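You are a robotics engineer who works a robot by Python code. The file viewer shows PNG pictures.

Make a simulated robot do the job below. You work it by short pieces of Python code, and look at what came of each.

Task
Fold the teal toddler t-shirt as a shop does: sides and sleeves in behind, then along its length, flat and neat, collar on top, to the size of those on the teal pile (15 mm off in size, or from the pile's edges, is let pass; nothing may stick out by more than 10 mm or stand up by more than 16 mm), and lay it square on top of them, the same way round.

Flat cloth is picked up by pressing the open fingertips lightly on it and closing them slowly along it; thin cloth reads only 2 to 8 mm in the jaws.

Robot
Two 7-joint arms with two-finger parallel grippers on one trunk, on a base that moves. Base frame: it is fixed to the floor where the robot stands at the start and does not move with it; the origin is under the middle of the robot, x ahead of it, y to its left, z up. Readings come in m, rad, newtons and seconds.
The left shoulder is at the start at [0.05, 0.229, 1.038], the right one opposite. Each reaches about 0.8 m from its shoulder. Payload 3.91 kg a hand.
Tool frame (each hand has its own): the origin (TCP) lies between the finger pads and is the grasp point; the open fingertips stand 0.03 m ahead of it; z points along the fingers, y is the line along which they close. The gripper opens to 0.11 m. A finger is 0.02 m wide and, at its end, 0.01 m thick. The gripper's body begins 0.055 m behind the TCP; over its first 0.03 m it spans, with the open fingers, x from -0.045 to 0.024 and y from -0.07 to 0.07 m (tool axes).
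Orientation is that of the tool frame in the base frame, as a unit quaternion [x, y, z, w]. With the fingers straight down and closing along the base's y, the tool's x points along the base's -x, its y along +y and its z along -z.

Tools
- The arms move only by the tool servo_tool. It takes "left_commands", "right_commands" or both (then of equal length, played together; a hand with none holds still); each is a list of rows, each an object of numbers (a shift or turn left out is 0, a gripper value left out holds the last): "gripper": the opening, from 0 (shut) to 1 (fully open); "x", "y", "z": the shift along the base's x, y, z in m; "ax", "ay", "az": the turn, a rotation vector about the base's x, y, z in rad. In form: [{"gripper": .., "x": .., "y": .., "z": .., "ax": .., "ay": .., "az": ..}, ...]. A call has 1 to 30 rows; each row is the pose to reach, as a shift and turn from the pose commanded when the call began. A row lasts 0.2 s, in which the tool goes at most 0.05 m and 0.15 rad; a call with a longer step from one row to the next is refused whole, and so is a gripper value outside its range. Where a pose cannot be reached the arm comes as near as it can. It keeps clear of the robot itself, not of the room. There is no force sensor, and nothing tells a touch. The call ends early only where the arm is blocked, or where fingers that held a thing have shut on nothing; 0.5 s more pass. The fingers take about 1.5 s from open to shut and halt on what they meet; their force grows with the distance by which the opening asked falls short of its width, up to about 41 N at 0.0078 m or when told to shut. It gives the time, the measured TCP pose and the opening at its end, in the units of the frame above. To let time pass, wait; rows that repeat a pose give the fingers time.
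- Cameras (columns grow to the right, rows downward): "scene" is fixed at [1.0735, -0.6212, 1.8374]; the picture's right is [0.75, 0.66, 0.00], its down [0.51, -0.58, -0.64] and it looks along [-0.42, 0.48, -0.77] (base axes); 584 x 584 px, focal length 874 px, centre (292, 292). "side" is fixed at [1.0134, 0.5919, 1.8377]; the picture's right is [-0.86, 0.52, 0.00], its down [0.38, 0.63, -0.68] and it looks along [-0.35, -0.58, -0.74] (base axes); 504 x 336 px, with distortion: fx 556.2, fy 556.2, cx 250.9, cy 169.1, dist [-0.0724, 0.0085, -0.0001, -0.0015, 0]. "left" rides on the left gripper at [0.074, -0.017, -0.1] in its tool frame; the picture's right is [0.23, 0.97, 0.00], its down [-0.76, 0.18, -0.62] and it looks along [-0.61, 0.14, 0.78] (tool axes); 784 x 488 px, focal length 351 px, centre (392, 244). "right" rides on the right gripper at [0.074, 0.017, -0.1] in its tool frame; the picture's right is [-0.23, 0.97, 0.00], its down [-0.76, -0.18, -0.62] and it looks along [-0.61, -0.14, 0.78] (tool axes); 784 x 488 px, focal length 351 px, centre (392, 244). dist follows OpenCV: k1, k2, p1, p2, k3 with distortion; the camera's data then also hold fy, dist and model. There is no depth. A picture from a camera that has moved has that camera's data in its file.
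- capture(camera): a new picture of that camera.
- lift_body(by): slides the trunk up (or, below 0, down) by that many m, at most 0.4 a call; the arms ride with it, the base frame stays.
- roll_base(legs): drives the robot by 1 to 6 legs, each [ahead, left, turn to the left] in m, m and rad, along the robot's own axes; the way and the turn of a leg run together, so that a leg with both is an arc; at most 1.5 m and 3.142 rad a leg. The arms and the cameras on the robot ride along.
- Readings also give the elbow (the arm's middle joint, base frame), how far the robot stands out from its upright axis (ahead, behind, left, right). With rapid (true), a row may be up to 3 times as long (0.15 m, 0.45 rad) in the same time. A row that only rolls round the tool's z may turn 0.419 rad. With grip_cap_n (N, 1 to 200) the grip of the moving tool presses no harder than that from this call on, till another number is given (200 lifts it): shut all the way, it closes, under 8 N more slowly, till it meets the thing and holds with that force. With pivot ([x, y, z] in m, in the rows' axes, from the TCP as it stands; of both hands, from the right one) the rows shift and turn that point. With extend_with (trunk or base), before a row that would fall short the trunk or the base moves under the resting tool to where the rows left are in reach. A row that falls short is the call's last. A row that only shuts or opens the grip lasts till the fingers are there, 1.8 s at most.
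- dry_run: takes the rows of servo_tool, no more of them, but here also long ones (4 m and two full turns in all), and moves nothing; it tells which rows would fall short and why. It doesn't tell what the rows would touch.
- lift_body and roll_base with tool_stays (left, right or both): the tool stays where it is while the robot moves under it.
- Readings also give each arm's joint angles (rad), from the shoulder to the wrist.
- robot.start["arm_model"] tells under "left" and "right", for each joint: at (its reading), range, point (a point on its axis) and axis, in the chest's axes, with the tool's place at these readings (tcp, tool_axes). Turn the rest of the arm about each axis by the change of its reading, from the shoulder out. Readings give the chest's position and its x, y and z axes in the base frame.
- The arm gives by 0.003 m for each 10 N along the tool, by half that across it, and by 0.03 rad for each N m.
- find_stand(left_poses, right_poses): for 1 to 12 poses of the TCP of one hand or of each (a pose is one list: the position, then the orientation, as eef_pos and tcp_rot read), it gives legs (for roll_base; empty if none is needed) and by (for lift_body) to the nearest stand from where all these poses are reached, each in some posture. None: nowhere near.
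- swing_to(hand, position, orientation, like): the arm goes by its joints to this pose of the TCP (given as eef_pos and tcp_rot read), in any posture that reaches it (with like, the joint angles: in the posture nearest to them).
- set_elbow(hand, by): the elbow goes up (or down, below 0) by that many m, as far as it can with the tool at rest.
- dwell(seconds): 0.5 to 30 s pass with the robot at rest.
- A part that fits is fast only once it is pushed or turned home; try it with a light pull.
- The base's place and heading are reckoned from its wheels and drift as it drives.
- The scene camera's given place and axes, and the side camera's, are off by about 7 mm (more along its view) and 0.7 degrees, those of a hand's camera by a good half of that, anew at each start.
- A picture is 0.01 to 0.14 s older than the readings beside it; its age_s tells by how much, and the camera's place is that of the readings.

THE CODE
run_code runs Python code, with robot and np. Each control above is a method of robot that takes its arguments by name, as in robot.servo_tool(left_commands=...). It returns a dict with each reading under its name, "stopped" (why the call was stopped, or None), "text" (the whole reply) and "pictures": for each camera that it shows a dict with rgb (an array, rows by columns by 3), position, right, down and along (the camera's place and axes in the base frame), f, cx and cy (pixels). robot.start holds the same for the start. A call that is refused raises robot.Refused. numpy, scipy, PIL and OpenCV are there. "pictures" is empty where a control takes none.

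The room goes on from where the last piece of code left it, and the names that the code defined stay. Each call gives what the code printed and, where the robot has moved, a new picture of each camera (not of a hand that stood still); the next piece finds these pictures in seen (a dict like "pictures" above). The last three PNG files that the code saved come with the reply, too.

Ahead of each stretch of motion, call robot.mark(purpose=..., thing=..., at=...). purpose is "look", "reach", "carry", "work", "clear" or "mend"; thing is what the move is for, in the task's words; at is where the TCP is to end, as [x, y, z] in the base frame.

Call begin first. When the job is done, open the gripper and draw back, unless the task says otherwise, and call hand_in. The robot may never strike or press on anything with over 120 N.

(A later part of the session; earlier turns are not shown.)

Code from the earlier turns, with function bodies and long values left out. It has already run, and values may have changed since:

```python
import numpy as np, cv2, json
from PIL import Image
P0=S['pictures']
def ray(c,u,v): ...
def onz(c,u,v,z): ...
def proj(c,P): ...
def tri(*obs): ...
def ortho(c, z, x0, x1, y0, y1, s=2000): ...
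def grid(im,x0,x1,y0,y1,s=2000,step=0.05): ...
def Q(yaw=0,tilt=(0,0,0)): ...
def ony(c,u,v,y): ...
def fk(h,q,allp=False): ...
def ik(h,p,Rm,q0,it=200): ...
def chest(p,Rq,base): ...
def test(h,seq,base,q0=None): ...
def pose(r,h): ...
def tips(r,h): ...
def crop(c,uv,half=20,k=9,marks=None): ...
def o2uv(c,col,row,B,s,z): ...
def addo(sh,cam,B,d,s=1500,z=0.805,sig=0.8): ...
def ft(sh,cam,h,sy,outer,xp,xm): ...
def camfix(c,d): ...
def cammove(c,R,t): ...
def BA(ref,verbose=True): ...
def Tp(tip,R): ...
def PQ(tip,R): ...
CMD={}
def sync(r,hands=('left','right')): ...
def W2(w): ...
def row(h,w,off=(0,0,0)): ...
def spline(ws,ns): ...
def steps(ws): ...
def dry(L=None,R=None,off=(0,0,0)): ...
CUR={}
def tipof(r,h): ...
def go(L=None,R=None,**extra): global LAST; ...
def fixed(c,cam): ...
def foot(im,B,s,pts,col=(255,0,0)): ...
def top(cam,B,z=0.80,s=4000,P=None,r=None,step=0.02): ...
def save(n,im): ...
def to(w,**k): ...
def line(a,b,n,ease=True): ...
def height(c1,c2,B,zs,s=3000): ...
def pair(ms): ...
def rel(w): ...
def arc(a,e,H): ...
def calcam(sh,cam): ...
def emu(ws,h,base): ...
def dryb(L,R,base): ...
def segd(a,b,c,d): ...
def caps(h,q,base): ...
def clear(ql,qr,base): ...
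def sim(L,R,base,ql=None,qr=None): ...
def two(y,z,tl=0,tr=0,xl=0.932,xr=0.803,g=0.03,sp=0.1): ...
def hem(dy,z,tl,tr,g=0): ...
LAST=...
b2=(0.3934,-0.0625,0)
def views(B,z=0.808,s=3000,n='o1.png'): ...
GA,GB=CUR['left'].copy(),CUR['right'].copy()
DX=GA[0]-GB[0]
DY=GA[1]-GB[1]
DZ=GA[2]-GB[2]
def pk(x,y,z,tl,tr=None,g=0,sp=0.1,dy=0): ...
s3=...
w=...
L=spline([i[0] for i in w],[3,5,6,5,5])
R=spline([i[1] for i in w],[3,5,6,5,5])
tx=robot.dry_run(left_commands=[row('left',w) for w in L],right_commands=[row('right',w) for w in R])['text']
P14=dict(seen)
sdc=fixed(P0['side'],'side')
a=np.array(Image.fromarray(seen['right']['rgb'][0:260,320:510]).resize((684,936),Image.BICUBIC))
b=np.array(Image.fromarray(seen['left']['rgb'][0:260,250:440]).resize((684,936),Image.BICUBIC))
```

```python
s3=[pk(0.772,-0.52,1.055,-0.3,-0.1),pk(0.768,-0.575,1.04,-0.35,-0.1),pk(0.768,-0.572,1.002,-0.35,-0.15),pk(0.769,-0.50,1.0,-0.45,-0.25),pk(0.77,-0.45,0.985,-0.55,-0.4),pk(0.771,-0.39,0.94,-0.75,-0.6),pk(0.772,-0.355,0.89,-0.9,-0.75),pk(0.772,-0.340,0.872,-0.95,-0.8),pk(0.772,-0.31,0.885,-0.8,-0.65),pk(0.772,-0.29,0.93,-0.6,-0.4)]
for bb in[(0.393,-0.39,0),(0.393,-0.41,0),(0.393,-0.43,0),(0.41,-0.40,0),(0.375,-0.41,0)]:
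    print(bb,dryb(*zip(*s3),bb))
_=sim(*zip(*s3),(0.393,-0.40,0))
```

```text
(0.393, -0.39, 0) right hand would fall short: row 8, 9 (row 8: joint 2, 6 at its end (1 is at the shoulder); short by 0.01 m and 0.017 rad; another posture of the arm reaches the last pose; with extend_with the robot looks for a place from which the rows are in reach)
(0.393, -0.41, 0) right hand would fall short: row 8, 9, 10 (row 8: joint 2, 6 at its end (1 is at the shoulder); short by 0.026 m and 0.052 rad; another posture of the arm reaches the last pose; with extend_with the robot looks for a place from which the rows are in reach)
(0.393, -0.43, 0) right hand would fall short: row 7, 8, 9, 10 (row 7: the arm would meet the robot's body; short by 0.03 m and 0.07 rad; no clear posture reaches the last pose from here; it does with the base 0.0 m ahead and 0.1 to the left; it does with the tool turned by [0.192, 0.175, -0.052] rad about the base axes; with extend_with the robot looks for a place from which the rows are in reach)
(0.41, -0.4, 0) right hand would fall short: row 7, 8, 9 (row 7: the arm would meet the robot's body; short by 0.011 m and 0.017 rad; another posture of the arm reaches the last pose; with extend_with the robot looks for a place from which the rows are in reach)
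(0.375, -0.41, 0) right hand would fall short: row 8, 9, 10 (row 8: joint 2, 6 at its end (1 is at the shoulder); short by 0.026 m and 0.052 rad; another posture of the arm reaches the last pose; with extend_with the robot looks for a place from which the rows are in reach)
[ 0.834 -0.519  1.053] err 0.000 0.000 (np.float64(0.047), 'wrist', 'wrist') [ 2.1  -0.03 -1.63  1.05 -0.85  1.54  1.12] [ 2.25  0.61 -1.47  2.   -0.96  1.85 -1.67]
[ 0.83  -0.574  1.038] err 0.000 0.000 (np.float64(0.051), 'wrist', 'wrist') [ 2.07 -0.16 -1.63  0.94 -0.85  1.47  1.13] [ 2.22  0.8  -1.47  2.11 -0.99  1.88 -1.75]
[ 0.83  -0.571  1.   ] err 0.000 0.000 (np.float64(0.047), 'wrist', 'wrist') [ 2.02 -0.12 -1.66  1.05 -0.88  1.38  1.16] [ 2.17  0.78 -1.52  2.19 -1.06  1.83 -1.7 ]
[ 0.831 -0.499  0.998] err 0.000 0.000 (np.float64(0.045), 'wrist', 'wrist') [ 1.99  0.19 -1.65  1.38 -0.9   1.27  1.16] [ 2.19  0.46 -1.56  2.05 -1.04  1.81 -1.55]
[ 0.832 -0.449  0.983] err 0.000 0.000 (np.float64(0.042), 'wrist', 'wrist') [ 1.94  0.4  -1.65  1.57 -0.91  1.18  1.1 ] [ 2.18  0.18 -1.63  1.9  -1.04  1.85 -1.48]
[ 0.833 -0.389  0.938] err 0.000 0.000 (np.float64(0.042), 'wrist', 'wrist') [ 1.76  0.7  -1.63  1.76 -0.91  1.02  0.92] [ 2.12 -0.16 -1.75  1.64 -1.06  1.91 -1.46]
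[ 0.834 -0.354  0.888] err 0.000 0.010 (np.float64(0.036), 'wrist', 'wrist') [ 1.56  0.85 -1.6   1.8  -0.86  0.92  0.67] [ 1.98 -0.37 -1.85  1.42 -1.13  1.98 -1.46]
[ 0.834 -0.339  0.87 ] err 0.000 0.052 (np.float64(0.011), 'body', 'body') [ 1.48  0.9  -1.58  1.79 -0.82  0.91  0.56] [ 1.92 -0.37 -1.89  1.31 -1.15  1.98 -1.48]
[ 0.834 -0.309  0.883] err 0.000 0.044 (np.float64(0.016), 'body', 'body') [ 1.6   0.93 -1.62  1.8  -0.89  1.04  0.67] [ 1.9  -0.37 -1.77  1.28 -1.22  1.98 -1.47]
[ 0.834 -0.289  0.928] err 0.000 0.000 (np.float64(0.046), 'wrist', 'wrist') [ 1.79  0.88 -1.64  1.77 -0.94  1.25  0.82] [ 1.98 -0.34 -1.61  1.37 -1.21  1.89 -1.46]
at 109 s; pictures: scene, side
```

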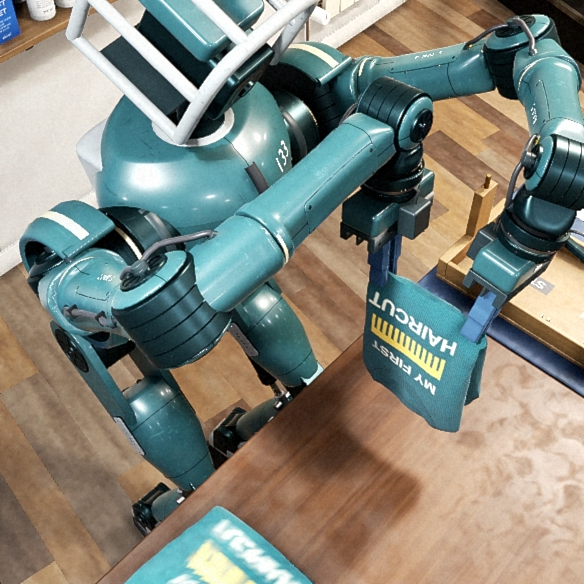

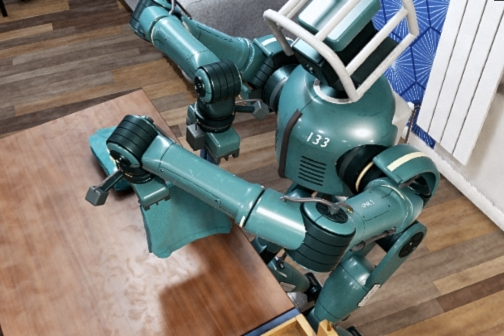

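```python
s3=[pk(0.772,-0.52,1.055,-0.4,-0.15),pk(0.768,-0.575,1.04,-0.5,-0.2),pk(0.768,-0.572,1.002,-0.5,-0.25),pk(0.769,-0.50,1.0,-0.55,-0.35),pk(0.77,-0.45,0.985,-0.65,-0.45),pk(0.771,-0.39,0.94,-0.8,-0.62),pk(0.772,-0.355,0.89,-0.9,-0.75),pk(0.772,-0.340,0.872,-0.92,-0.8),pk(0.772,-0.31,0.885,-0.8,-0.65),pk(0.772,-0.29,0.93,-0.6,-0.4)]
for bb in[(0.393,-0.375,0),(0.393,-0.36,0),(0.393,-0.345,0),(0.38,-0.36,0)]:
    print(bb,dryb(*zip(*s3),bb))
_=sim(*zip(*s3),(0.393,-0.36,0))
```

```text
(0.393, -0.375, 0) every row is in reach
(0.393, -0.36, 0) every row is in reach
(0.393, -0.345, 0) every row is in reach
(0.38, -0.36, 0) every row is in reach
[ 0.834 -0.519  1.053] err 0.000 0.000 (np.float64(0.051), 'wrist', 'wrist') [ 2.07 -0.09 -1.61  1.   -0.84  1.45  1.13] [ 2.25  0.7  -1.48  2.04 -0.98  1.92 -1.73]
[ 0.83  -0.574  1.038] err 0.000 0.000 (np.float64(0.052), 'body', 'body') [ 2.02 -0.19 -1.59  0.93 -0.85  1.33  1.13] [ 2.24  0.87 -1.5   2.13 -1.02  1.98 -1.82]
[ 0.83  -0.571  1.   ] err 0.000 0.000 (np.float64(0.051), 'body', 'body') [ 1.97 -0.15 -1.63  1.04 -0.88  1.24  1.15] [ 2.19  0.85 -1.55  2.22 -1.1   1.93 -1.76]
[ 0.831 -0.499  0.998] err 0.000 0.000 (np.float64(0.045), 'wrist', 'wrist') [ 1.96  0.13 -1.63  1.34 -0.9   1.17  1.16] [ 2.19  0.52 -1.59  2.1  -1.06  1.9  -1.58]
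[ 0.832 -0.449  0.983] err 0.000 0.000 (np.float64(0.044), 'wrist', 'wrist') [ 1.89  0.35 -1.63  1.55 -0.91  1.07  1.11] [ 2.18  0.28 -1.64  1.98 -1.06  1.9  -1.5 ]
[ 0.833 -0.389  0.938] err 0.000 0.000 (np.float64(0.042), 'wrist', 'wrist') [ 1.73  0.61 -1.62  1.73 -0.93  0.94  0.95] [ 2.11 -0.05 -1.75  1.78 -1.08  1.92 -1.43]
[ 0.834 -0.354  0.888] err 0.000 0.000 (np.float64(0.042), 'wrist', 'wrist') [ 1.56  0.75 -1.61  1.79 -0.91  0.86  0.76] [ 2.01 -0.27 -1.87  1.59 -1.12  1.93 -1.43]
[ 0.834 -0.339  0.87 ] err 0.000 0.000 (np.float64(0.041), 'fore', 'wrist') [ 1.51  0.8  -1.6   1.79 -0.9   0.85  0.68] [ 1.97 -0.36 -1.91  1.49 -1.12  1.95 -1.44]
[ 0.834 -0.309  0.883] err 0.000 0.000 (np.float64(0.043), 'wrist', 'wrist') [ 1.61  0.83 -1.63  1.8  -0.93  0.97  0.75] [ 1.99 -0.35 -1.83  1.47 -1.13  1.9  -1.45]
[ 0.834 -0.289  0.928] err 0.000 0.000 (np.float64(0.046), 'wrist', 'wrist') [ 1.8   0.78 -1.65  1.76 -0.96  1.19  0.9 ] [ 2.06 -0.22 -1.67  1.55 -1.13  1.8  -1.44]
at 109 s; pictures: scene, side
```

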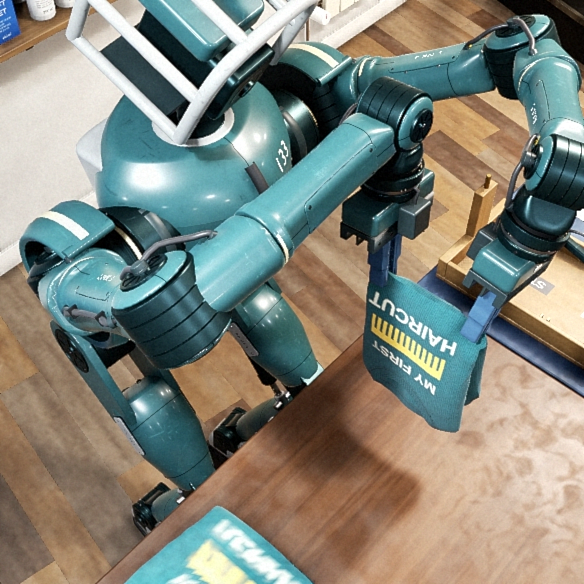

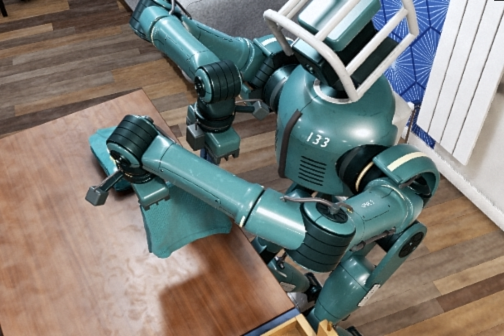

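```python
c=fixed(P14['scene'],'scene')
for p in[(435,430.5),(457,432),(373,381)]:
    print(p,[ony(c,*p,y).round(3) for y in(-0.075,-0.06,-0.045)])
cl,cr,cs=fixed(P14['left'],'left'),fixed(P14['right'],'right'),fixed(P14['side'],'side')
print('shoulder B',tri((c,457,432),(cl,250+(1033-684)/3.6,68/3.6)))
print('shoulder A',tri((c,363.5,365),(cr,320+330/3.6,80/3.6)))
print('hem B',tri((cs,140+(900-720)/7.5,160+735/7.5),(cl,250+(830-684)/3.6,112/3.6)))
print('hem A',tri((cs,140+(1392-720)/7.5,160+545/7.5),(cr,320+580/3.6,110/3.6),(cl,250+(720-684)/3.6,748/3.6)))
```

```text
(435, 430.5) [array([ 0.836, -0.075,  0.856]), array([ 0.83 , -0.06 ,  0.829]), array([ 0.823, -0.045,  0.803])]
(457, 432) [array([ 0.865, -0.075,  0.884]), array([ 0.859, -0.06 ,  0.859]), array([ 0.854, -0.045,  0.833])]
(373, 381) [array([ 0.734, -0.075,  0.869]), array([ 0.725, -0.06 ,  0.843]), array([ 0.716, -0.045,  0.817])]
shoulder B (array([ 0.8678, -0.075 ,  0.8838]), [0.0027452083110911293, 0.00274520831109111])
shoulder A (array([ 0.7122, -0.0633,  0.8729]), [0.0025991576875246136, 0.0025991576875245663])
hem B (array([ 0.8533, -0.0367,  0.8941]), [0.0058769940495596775, 0.005876994049559486])
hem A (array([ 0.7155, -0.0133,  0.9143]), [0.00545695821641109, 0.0041081759161895265, 0.002307561709645942])
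at 109 s; pictures: none, as the robot has not moved
```

```python
e=pk(0.778,-0.085,1.085,-0.35,-0.12)
robot.mark(purpose="carry",thing="teal toddler t-shirt",at=[0.837,-0.31,0.89])
r=go(line(CUR['left'],e[0],4),line(CUR['right'],e[1],4))
if not r['stopped']:
    r=robot.roll_base(legs=[[0,-0.292,0]]); LAST=r; print(r['text']); sync(r)
    for h in CMD: CUR[h][:3]=tipof(r,h); print(h,CUR[h],(pose(r,h)[1]*W2(CUR[h])[1].inv()).as_rotvec())
```

```text
left tip [ 0.8397 -0.084   1.0832] err mm [-0.5 -0.2 -0.1] rot [ 0.     0.001 -0.003] w 0.0049 q [2.129, 0.271, -1.606, 1.251, -0.822, 1.585, 1.068] elbow [0.702, 0.23, 1.2001]
right tip [ 0.7157 -0.0865  1.0867] err mm [-0.1 -0.1 -0.1] rot [-0.002  0.     0.001] w 0.0077 q [2.346, 0.267, -1.529, 1.703, -0.902, 1.808, -1.653] elbow [0.6599, -0.354, 1.253]
t 109.9 chest [0.3932, -0.0626, 1.0395]
time: 113.2
left_eef_pos: [0.8439, -0.3686, 1.1111]
left_tcp_rot: [0.983, -0.003, -0.05, 0.175]
left_width: 0.0049
left_joint angles: [2.129, 0.271, -1.606, 1.251, -0.822, 1.585, 1.068]
left_elbow: [0.702, -0.066, 1.1999]
right_eef_pos: [0.7136, -0.378, 1.116]
right_tcp_rot: [0.002, 0.997, -0.061, 0.05]
right_width: 0.0077
right_joint angles: [2.346, 0.265, -1.529, 1.703, -0.902, 1.808, -1.653]
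right_elbow: [0.661, -0.65, 1.253]
trunk travel left (down, up): [-0.259, 0.244]
robot x, y, heading: [0.3937, -0.3583, 0.001]
stands out: [0.56, 0.3, 0.36, 0.34]
chest position: [0.3938, -0.3584, 1.0394]
chest axes: [[1.0, 0.0002, 0.0], [-0.0002, 1.0, -0.0004], [0.0, 0.0004, 1.0]]
left [ 0.8409 -0.3789  1.0831  3.1366 -0.35    0.1     0.    ] [-0.0019  0.0013 -0.0012]
right [ 0.7166 -0.3817  1.0864 -0.005  -0.12   -0.1     0.    ] [-0.0024  0.0003  0.0009]
at 113 s; pictures: scene, right, left, side
```

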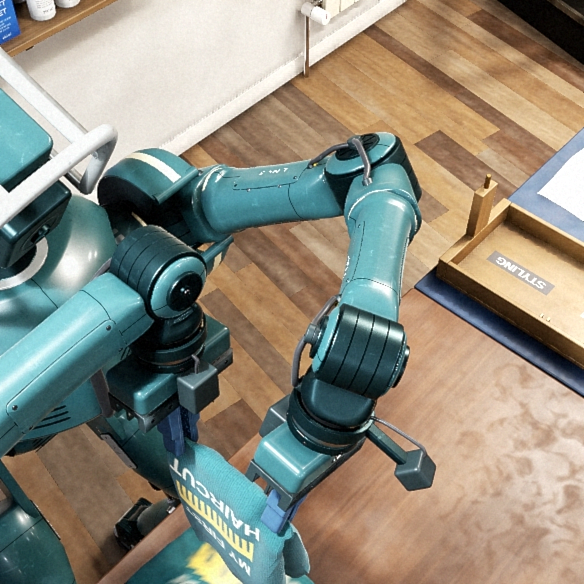

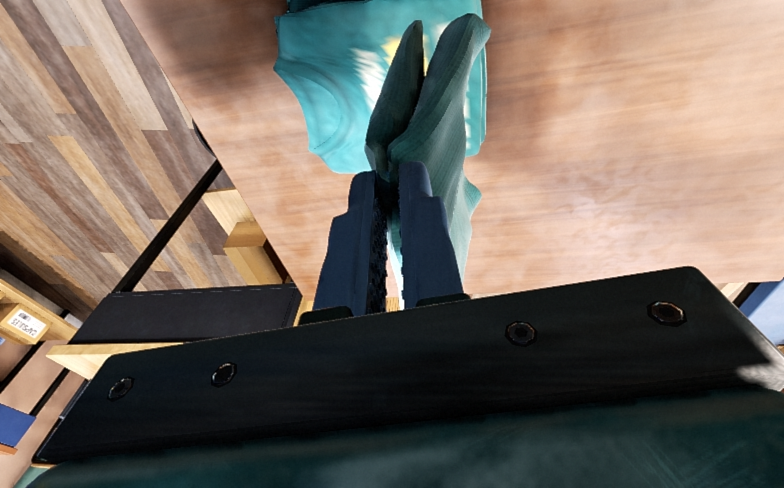

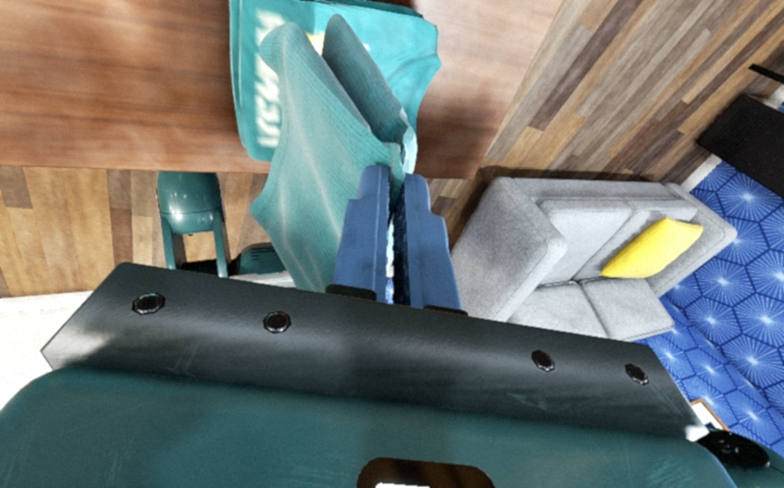

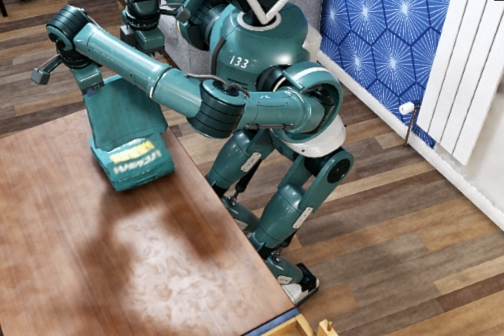

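```python
P15=dict(seen);R15=LAST
Bp=(0.65,0.89,-0.56,-0.29)
save('o1.png',np.hstack([top('left',Bp,z=0.851,s=2700),top('right',Bp,z=0.855,s=2700)]))
```

```text
at 113 s; pictures: o1.png
```

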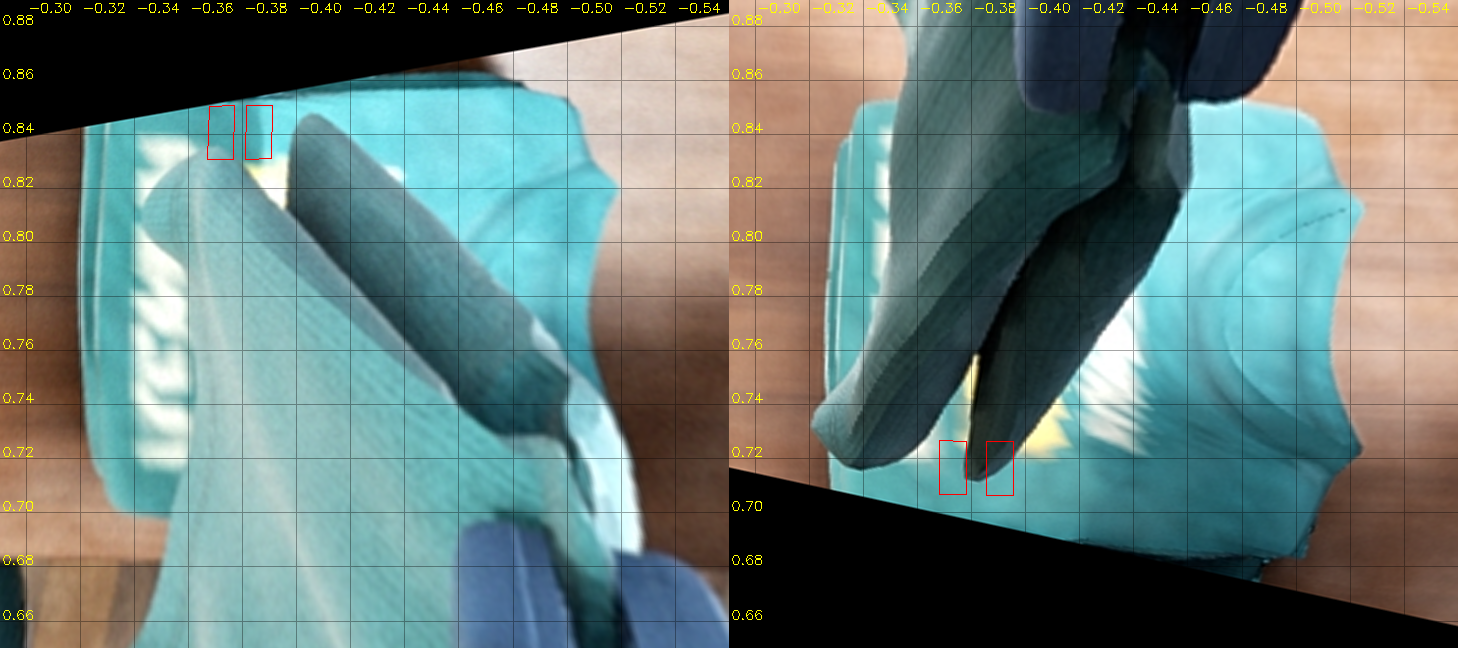

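```python
w=[(CUR['left'].copy(),CUR['right'].copy()),pk(0.770,-0.49,1.085,-0.42,-0.16),pk(0.765,-0.575,1.065,-0.5,-0.2),pk(0.764,-0.588,1.025,-0.5,-0.22)]
L1=spline([i[0] for i in w],[6,6,4]);R1_=spline([i[1] for i in w],[6,6,4])
w2=[w[-1],pk(0.764,-0.565,0.998,-0.52,-0.26),pk(0.765,-0.50,0.994,-0.56,-0.35),pk(0.766,-0.43,0.977,-0.67,-0.48),pk(0.768,-0.38,0.942,-0.8,-0.62),pk(0.769,-0.352,0.902,-0.88,-0.73),pk(0.769,-0.339,0.878,-0.92,-0.8)]
L2=spline([i[0] for i in w2],[3,5,6,5,4,3]);R2_=spline([i[1] for i in w2],[3,5,6,5,4,3])
La,Ra=np.vstack([L1,L2]),np.vstack([R1_,R2_])
b3=(0.3938,-0.3584,0)
_=sim(La[2::4],Ra[2::4],b3)
tx=robot.dry_run(left_commands=[row('left',w) for w in La[1::2]],right_commands=[row('right',w) for w in Ra[1::2]])['text'];print(tx)
if 'every row' in tx:
    robot.mark(purpose="carry",thing="teal toddler t-shirt",at=[0.834,-0.31,0.892])
    r=go(L1,R1_)
```

```text
[ 0.836 -0.437  1.083] err 0.000 0.000 (np.float64(0.05), 'wrist', 'wrist') [ 2.12  0.13 -1.59  1.16 -0.81  1.53  1.11] [ 2.35  0.44 -1.53  1.83 -0.9   1.85 -1.68]
[ 0.831 -0.505  1.082] err 0.000 0.000 (np.float64(0.052), 'body', 'body') [ 2.11 -0.04 -1.58  1.01 -0.81  1.47  1.13] [ 2.36  0.64 -1.53  1.95 -0.91  1.93 -1.76]
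[ 0.828 -0.566  1.068] err 0.000 0.000 (np.float64(0.052), 'body', 'body') [ 2.07 -0.19 -1.57  0.88 -0.82  1.39  1.13] [ 2.37  0.83 -1.57  2.06 -0.95  1.98 -1.85]
[ 0.826 -0.586  1.036] err 0.000 0.000 (np.float64(0.052), 'body', 'body') [ 2.03 -0.23 -1.6   0.9  -0.84  1.32  1.14] [ 2.33  0.91 -1.6   2.16 -1.01  1.95 -1.86]
[ 0.826 -0.564  0.996] err 0.000 0.000 (np.float64(0.051), 'body', 'body') [ 1.97 -0.1  -1.64  1.12 -0.88  1.2   1.17] [ 2.28  0.83 -1.65  2.24 -1.07  1.86 -1.75]
[ 0.827 -0.512  0.993] err 0.000 0.000 (np.float64(0.047), 'wrist', 'wrist') [ 1.96  0.09 -1.65  1.33 -0.89  1.15  1.17] [ 2.27  0.59 -1.66  2.16 -1.04  1.83 -1.62]
[ 0.828 -0.463  0.986] err 0.000 0.000 (np.float64(0.044), 'wrist', 'wrist') [ 1.93  0.28 -1.64  1.51 -0.9   1.09  1.14] [ 2.26  0.35 -1.68  2.05 -1.02  1.83 -1.54]
[ 0.829 -0.418  0.97 ] err 0.000 0.000 (np.float64(0.043), 'wrist', 'wrist') [ 1.86  0.47 -1.64  1.65 -0.91  1.02  1.07] [ 2.23  0.13 -1.72  1.91 -1.01  1.84 -1.49]
[ 0.83  -0.379  0.94 ] err 0.000 0.000 (np.float64(0.043), 'wrist', 'wrist') [ 1.75  0.64 -1.63  1.76 -0.91  0.94  0.95] [ 2.18 -0.09 -1.79  1.76 -1.03  1.86 -1.46]
[ 0.831 -0.351  0.9  ] err 0.000 0.000 (np.float64(0.042), 'wrist', 'wrist') [ 1.61  0.75 -1.62  1.8  -0.9   0.88  0.79] [ 2.1  -0.28 -1.88  1.61 -1.05  1.88 -1.46]
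every row is in reach
left tip [ 0.8254 -0.5875  1.0228] err mm [-0.8 -0.8 -0.4] rot [ 0.001 -0.001 -0.005] w 0.0048 q [2.002, -0.22, -1.606, 0.929, -0.864, 1.297, 1.141] elbow [0.7151, -0.217, 1.1628]
right tip [ 0.702  -0.5896  1.0261] err mm [ 0.4 -0.5 -0.6] rot [ 0.003  0.004 -0.003] w 0.0077 q [2.466, 0.911, -1.789, 2.194, -1.007, 1.847, -1.904] elbow [0.576, -0.8209, 1.1969]
t 118.2 chest [0.3939, -0.3592, 1.0394]
at 118 s; pictures: scene, right, left, side
```

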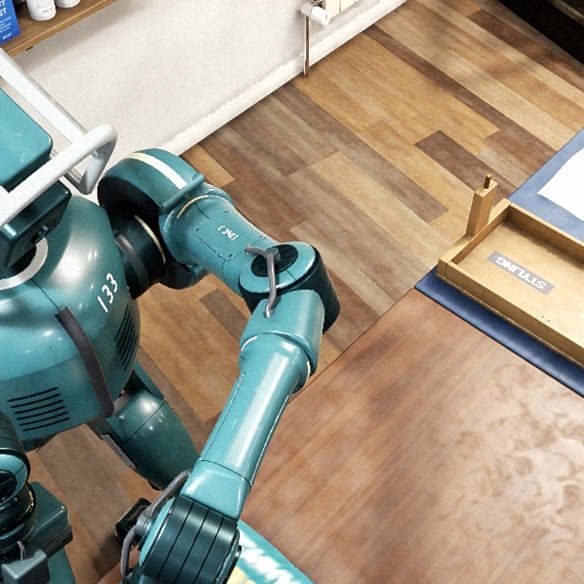

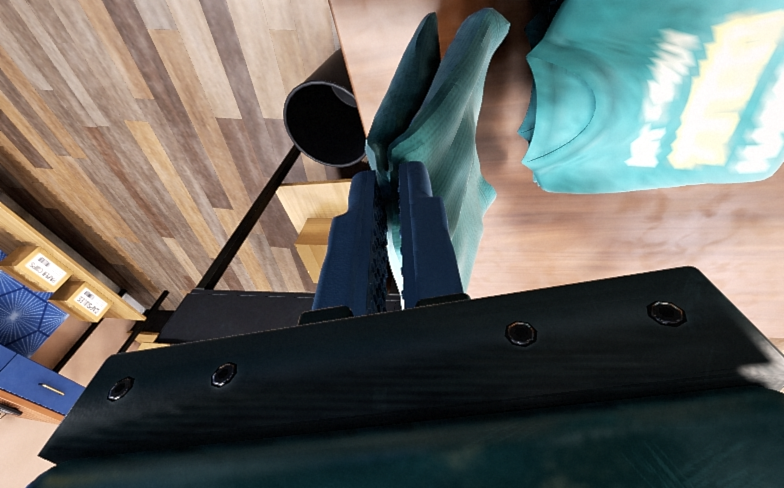

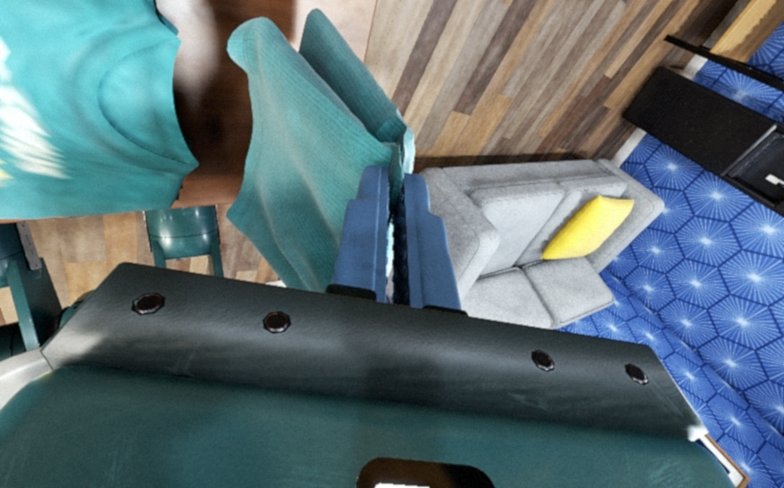

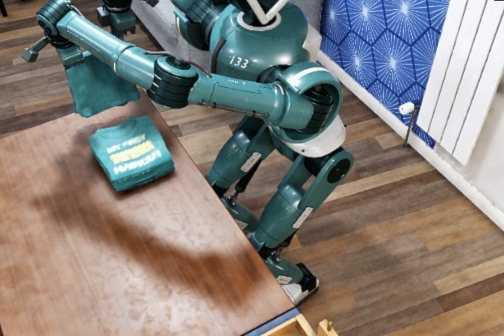

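```python
robot.mark(purpose="carry",thing="teal toddler t-shirt",at=[0.834,-0.314,0.894])
r=go(L2,R2_)
```

```text
left tip [ 0.831  -0.3379  0.8766] err mm [-0.1 -0.3  0.4] rot [ 0.004  0.003 -0.003] w 0.0048 q [1.527, 0.799, -1.609, 1.805, -0.895, 0.857, 0.702] elbow [0.6738, 0.0781, 1.0292]
right tip [ 0.7067 -0.3406  0.8803] err mm [-0.3 -0.3  0.6] rot [ 0.    -0.003  0.006] w 0.0077 q [2.049, -0.384, -1.95, 1.511, -1.056, 1.895, -1.466] elbow [0.696, -0.4538, 1.1621]
t 124.7 chest [0.3938, -0.3592, 1.0397]
at 125 s; pictures: scene, right, left, side
```

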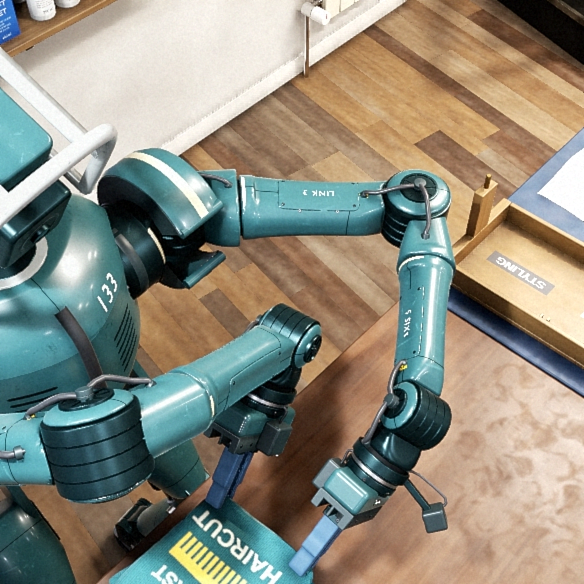

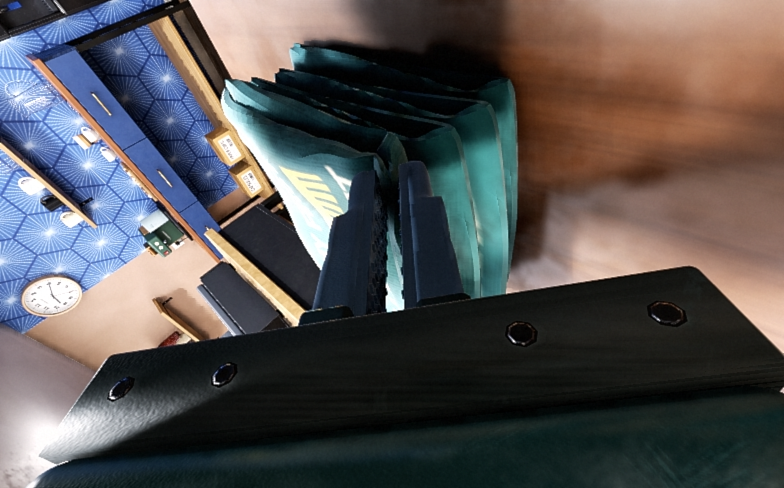

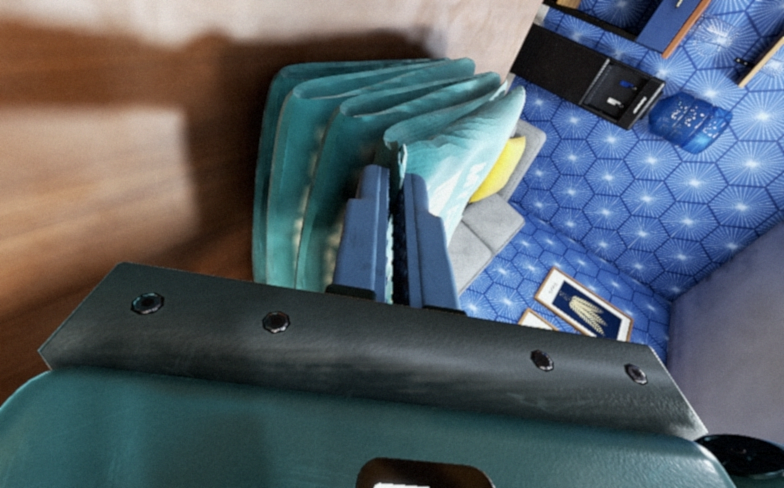

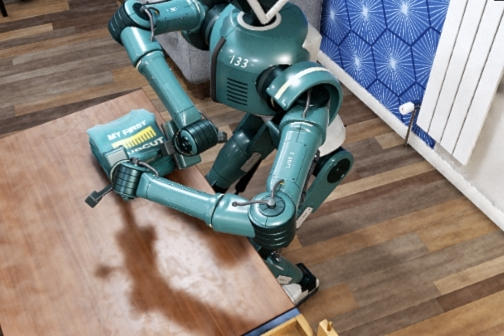

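```python
P16=dict(seen);R16=LAST
save('o1.png',np.hstack([top('scene',Bp,z=0.877,s=2700),top('side',Bp,z=0.877,s=2700)]))
a=np.array(Image.fromarray(seen['right']['rgb'][20:240,200:540]).resize((1190,770),Image.BICUBIC))
b=np.array(Image.fromarray(seen['left']['rgb'][30:250,220:560]).resize((1190,770),Image.BICUBIC))
save('o2.png',a);save('o3.png',b)
```

```text
at 125 s; pictures: o1.png, o2.png, o3.png
```

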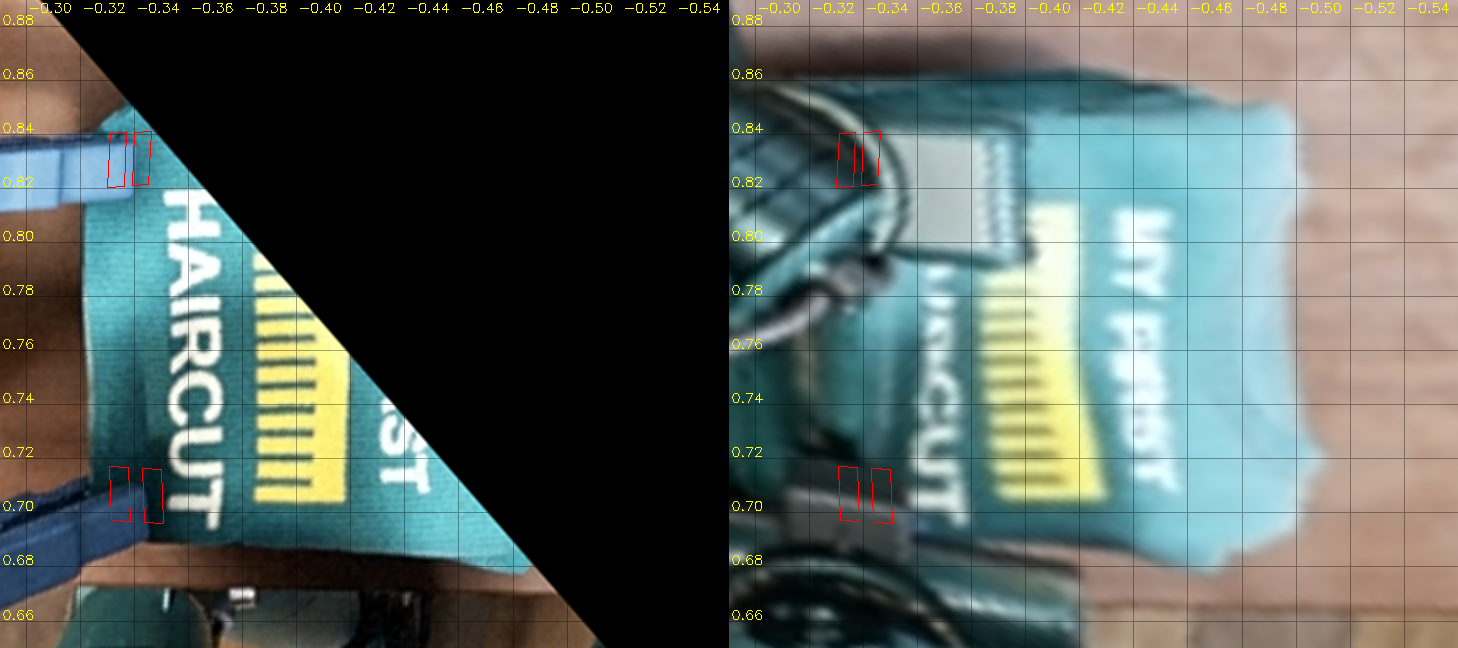

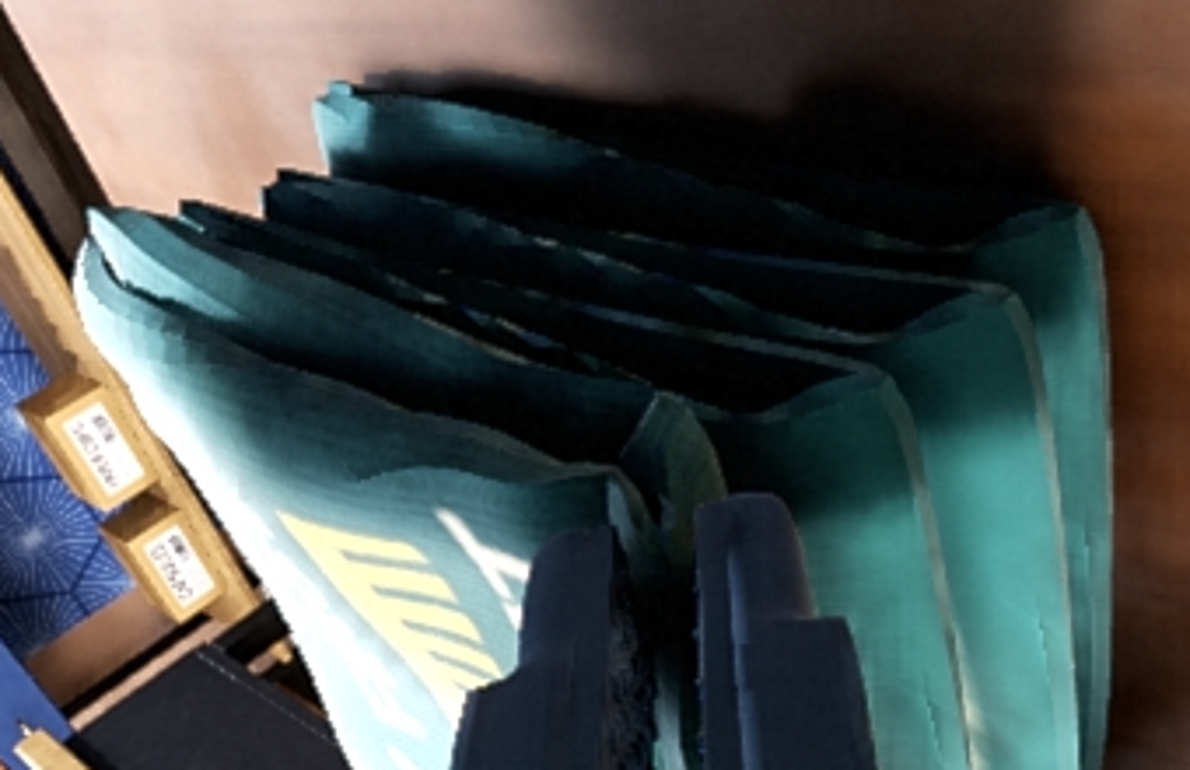

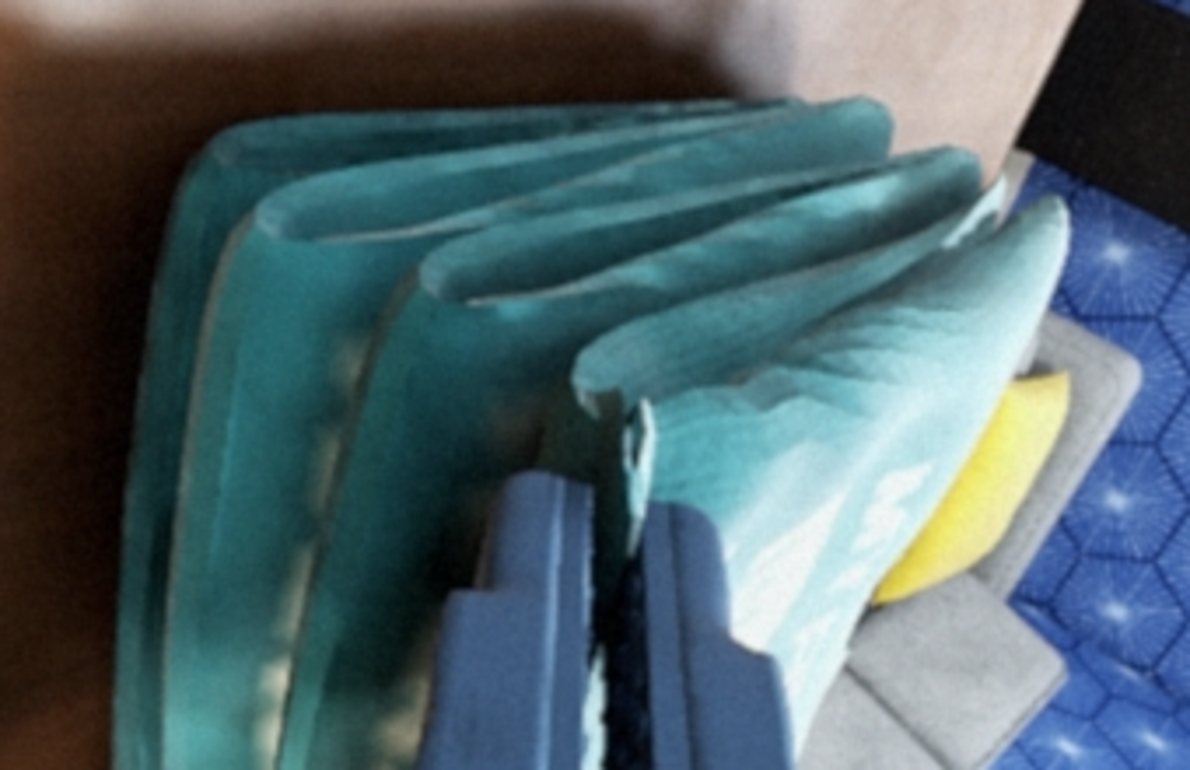

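```python
w=[(CUR['left'].copy(),CUR['right'].copy()),pk(0.770,-0.3345,0.8725,-0.92,-0.78),pk(0.770,-0.334,0.874,-0.92,-0.78,g=0.02),pk(0.770,-0.312,0.881,-0.82,-0.66,g=0.024),pk(0.770,-0.296,0.905,-0.66,-0.5,g=0.03),pk(0.770,-0.31,0.95,-0.45,-0.3,g=0.05),pk(0.770,-0.38,0.975,-0.25,-0.15,g=0.07,sp=0.12)]
L=spline([i[0] for i in w],[3,4,4,3,3,5]);R=spline([i[1] for i in w],[3,4,4,3,3,5])
_=sim(L[2::4],R[2::4],b3)
tx=robot.dry_run(left_commands=[row('left',w) for w in L],right_commands=[row('right',w) for w in R])['text'];print(tx)
if 'every row' in tx:
    robot.mark(purpose="carry",thing="teal toddler t-shirt",at=[0.835,-0.31,0.889])
    r=go(L[:3],R[:3])
    robot.mark(purpose="clear",thing="teal toddler t-shirt",at=[0.836,-0.372,1.0])
    r=go(L[3:],R[3:])
```

```text
[ 0.832 -0.333  0.871] err 0.000 0.000 (np.float64(0.042), 'wrist', 'wrist') [ 1.51  0.81 -1.61  1.8  -0.89  0.85  0.68] [ 1.99 -0.37 -1.92  1.5  -1.1   1.92 -1.44]
[ 0.832 -0.333  0.872] err 0.000 0.000 (np.float64(0.042), 'wrist', 'wrist') [ 1.51  0.81 -1.61  1.8  -0.89  0.86  0.68] [ 1.99 -0.37 -1.91  1.5  -1.1   1.93 -1.44]
[ 0.832 -0.311  0.879] err 0.000 0.000 (np.float64(0.044), 'wrist', 'wrist') [ 1.6   0.83 -1.64  1.81 -0.93  0.94  0.74] [ 2.01 -0.35 -1.85  1.49 -1.11  1.87 -1.45]
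[ 0.832 -0.297  0.918] err 0.000 0.000 (np.float64(0.043), 'wrist', 'wrist') [ 1.8   0.76 -1.67  1.78 -0.98  1.15  0.92] [ 2.07 -0.22 -1.71  1.58 -1.11  1.78 -1.44]
[ 0.832 -0.329  0.963] err 0.000 0.000 (np.float64(0.044), 'wrist', 'wrist') [ 1.96  0.51 -1.69  1.63 -0.97  1.36  1.08] [ 2.12  0.05 -1.59  1.79 -1.1   1.7  -1.43]
every row is in reach
left tip [ 0.8319 -0.3336  0.871 ] err mm [-0.2 -0.5  0.4] rot [ 0.006  0.001 -0.002] w 0.0048 q [1.513, 0.808, -1.609, 1.799, -0.895, 0.859, 0.681] elbow [0.6721, 0.0801, 1.0258]
right tip [ 0.7074 -0.3363  0.8742] err mm [-0.4 -0.4 -0.1] rot [-0.004 -0.003 -0.   ] w 0.0077 q [2.035, -0.391, -1.955, 1.497, -1.061, 1.881, -1.464] elbow [0.697, -0.453, 1.158]
t 125.7 chest [0.3939, -0.3591, 1.0399]
left tip [ 0.8317 -0.3793  0.9742] err mm [-0.3 -0.6  0.9] rot [ 0.001  0.007 -0.   ] w 0.07 q [1.998, 0.29, -1.696, 1.457, -0.948, 1.445, 1.14] elbow [0.7201, -0.0599, 1.163]
right tip [ 0.7074 -0.3821  0.977 ] err mm [-0.3 -0.8  0.3] rot [-0.001  0.002  0.003] w 0.07 q [2.182, 0.264, -1.607, 1.972, -1.08, 1.625, -1.47] elbow [0.694, -0.6491, 1.214]
t 139.9 chest [0.3938, -0.3589, 1.0399]
at 140 s; pictures: scene, right, left, side
```

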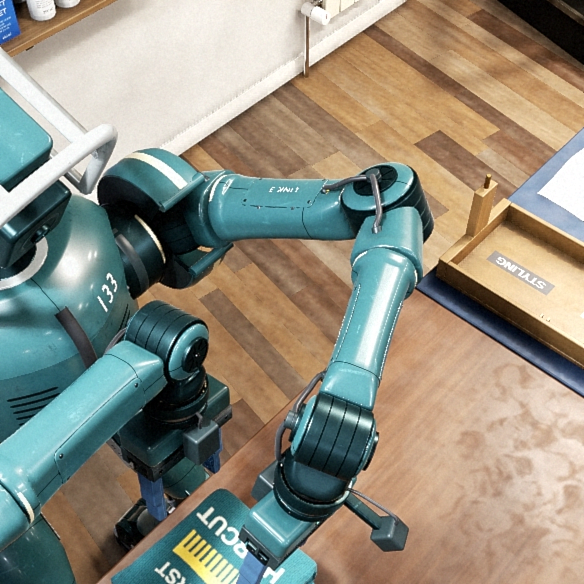

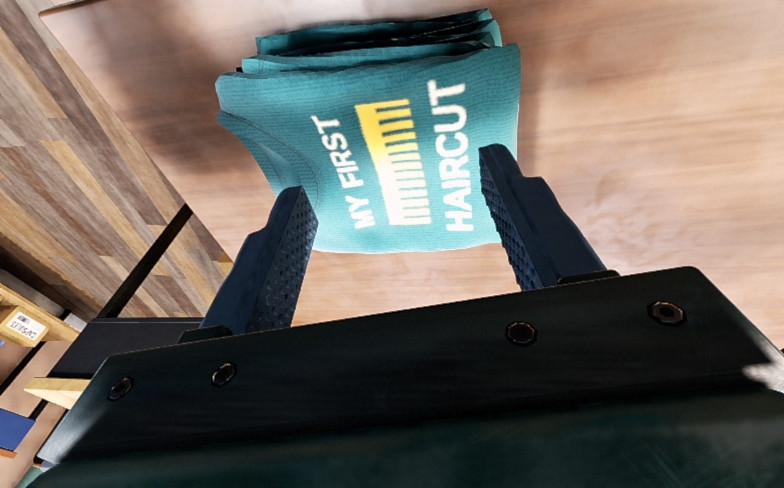

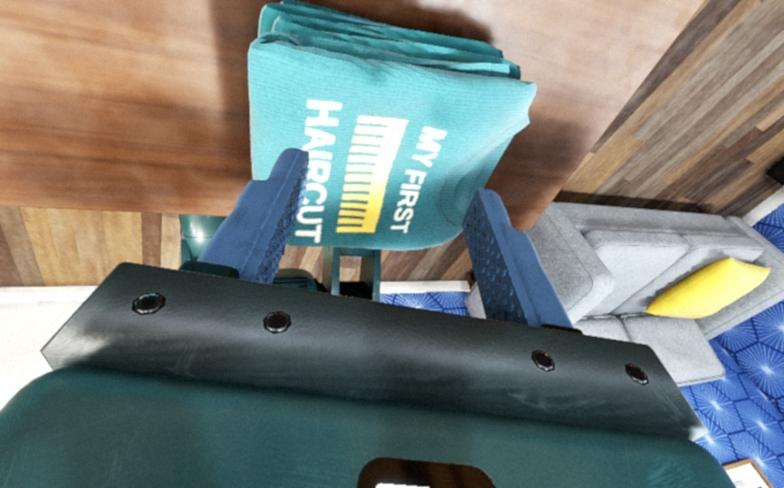

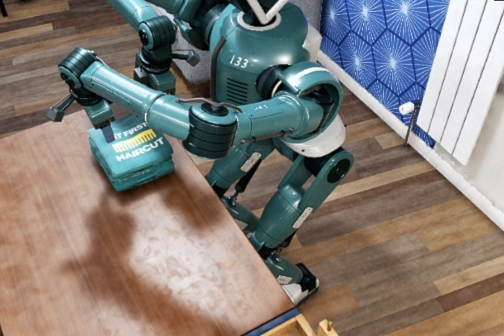

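```python
P17=dict(seen);R17=LAST
HO={'left':np.array([-0.004,0.0,0.003]),'right':np.array([0.001,0.005,-0.001]),'scene':np.zeros(3),'side':np.zeros(3)}
def wc(P,cam):
    c=fixed(P[cam],cam); c['position']=c['position']+HO[cam]; return c
PILE=np.array([(0.696,-0.331),(0.73,-0.325),(0.77,-0.324),(0.82,-0.327),(0.850,-0.332),(0.850,-0.38),(0.854,-0.44),(0.852,-0.48),(0.846,-0.501),(0.822,-0.510),(0.813,-0.519),(0.77,-0.507),(0.725,-0.519),(0.714,-0.508),(0.684,-0.498),(0.683,-0.46),(0.688,-0.40)])
def otop(P,cam,z,B=Bp,s=2700):
    im=grid(ortho(wc(P,cam),z,*B,s=s),*B,s=s,step=0.02)
    cv2.polylines(im,[np.array([[(B[3]-p[1])*s,(B[1]-p[0])*s] for p in PILE]).astype(np.int32)],True,(255,0,0),1); return im
save('o1.png',np.vstack([np.hstack([otop(P17,'left',0.877),otop(P17,'right',0.877)]),np.hstack([otop(P17,'scene',0.877),otop(P17,'side',0.877)])]))
save('o2.png',np.array(Image.fromarray(seen['right']['rgb'][0:270,190:550]).resize((1440,1080),Image.BICUBIC)))
save('o3.png',np.array(Image.fromarray(seen['left']['rgb'][0:270,210:570]).resize((1440,1080),Image.BICUBIC)))
```

```text
at 140 s; pictures: o1.png, o2.png, o3.png
```

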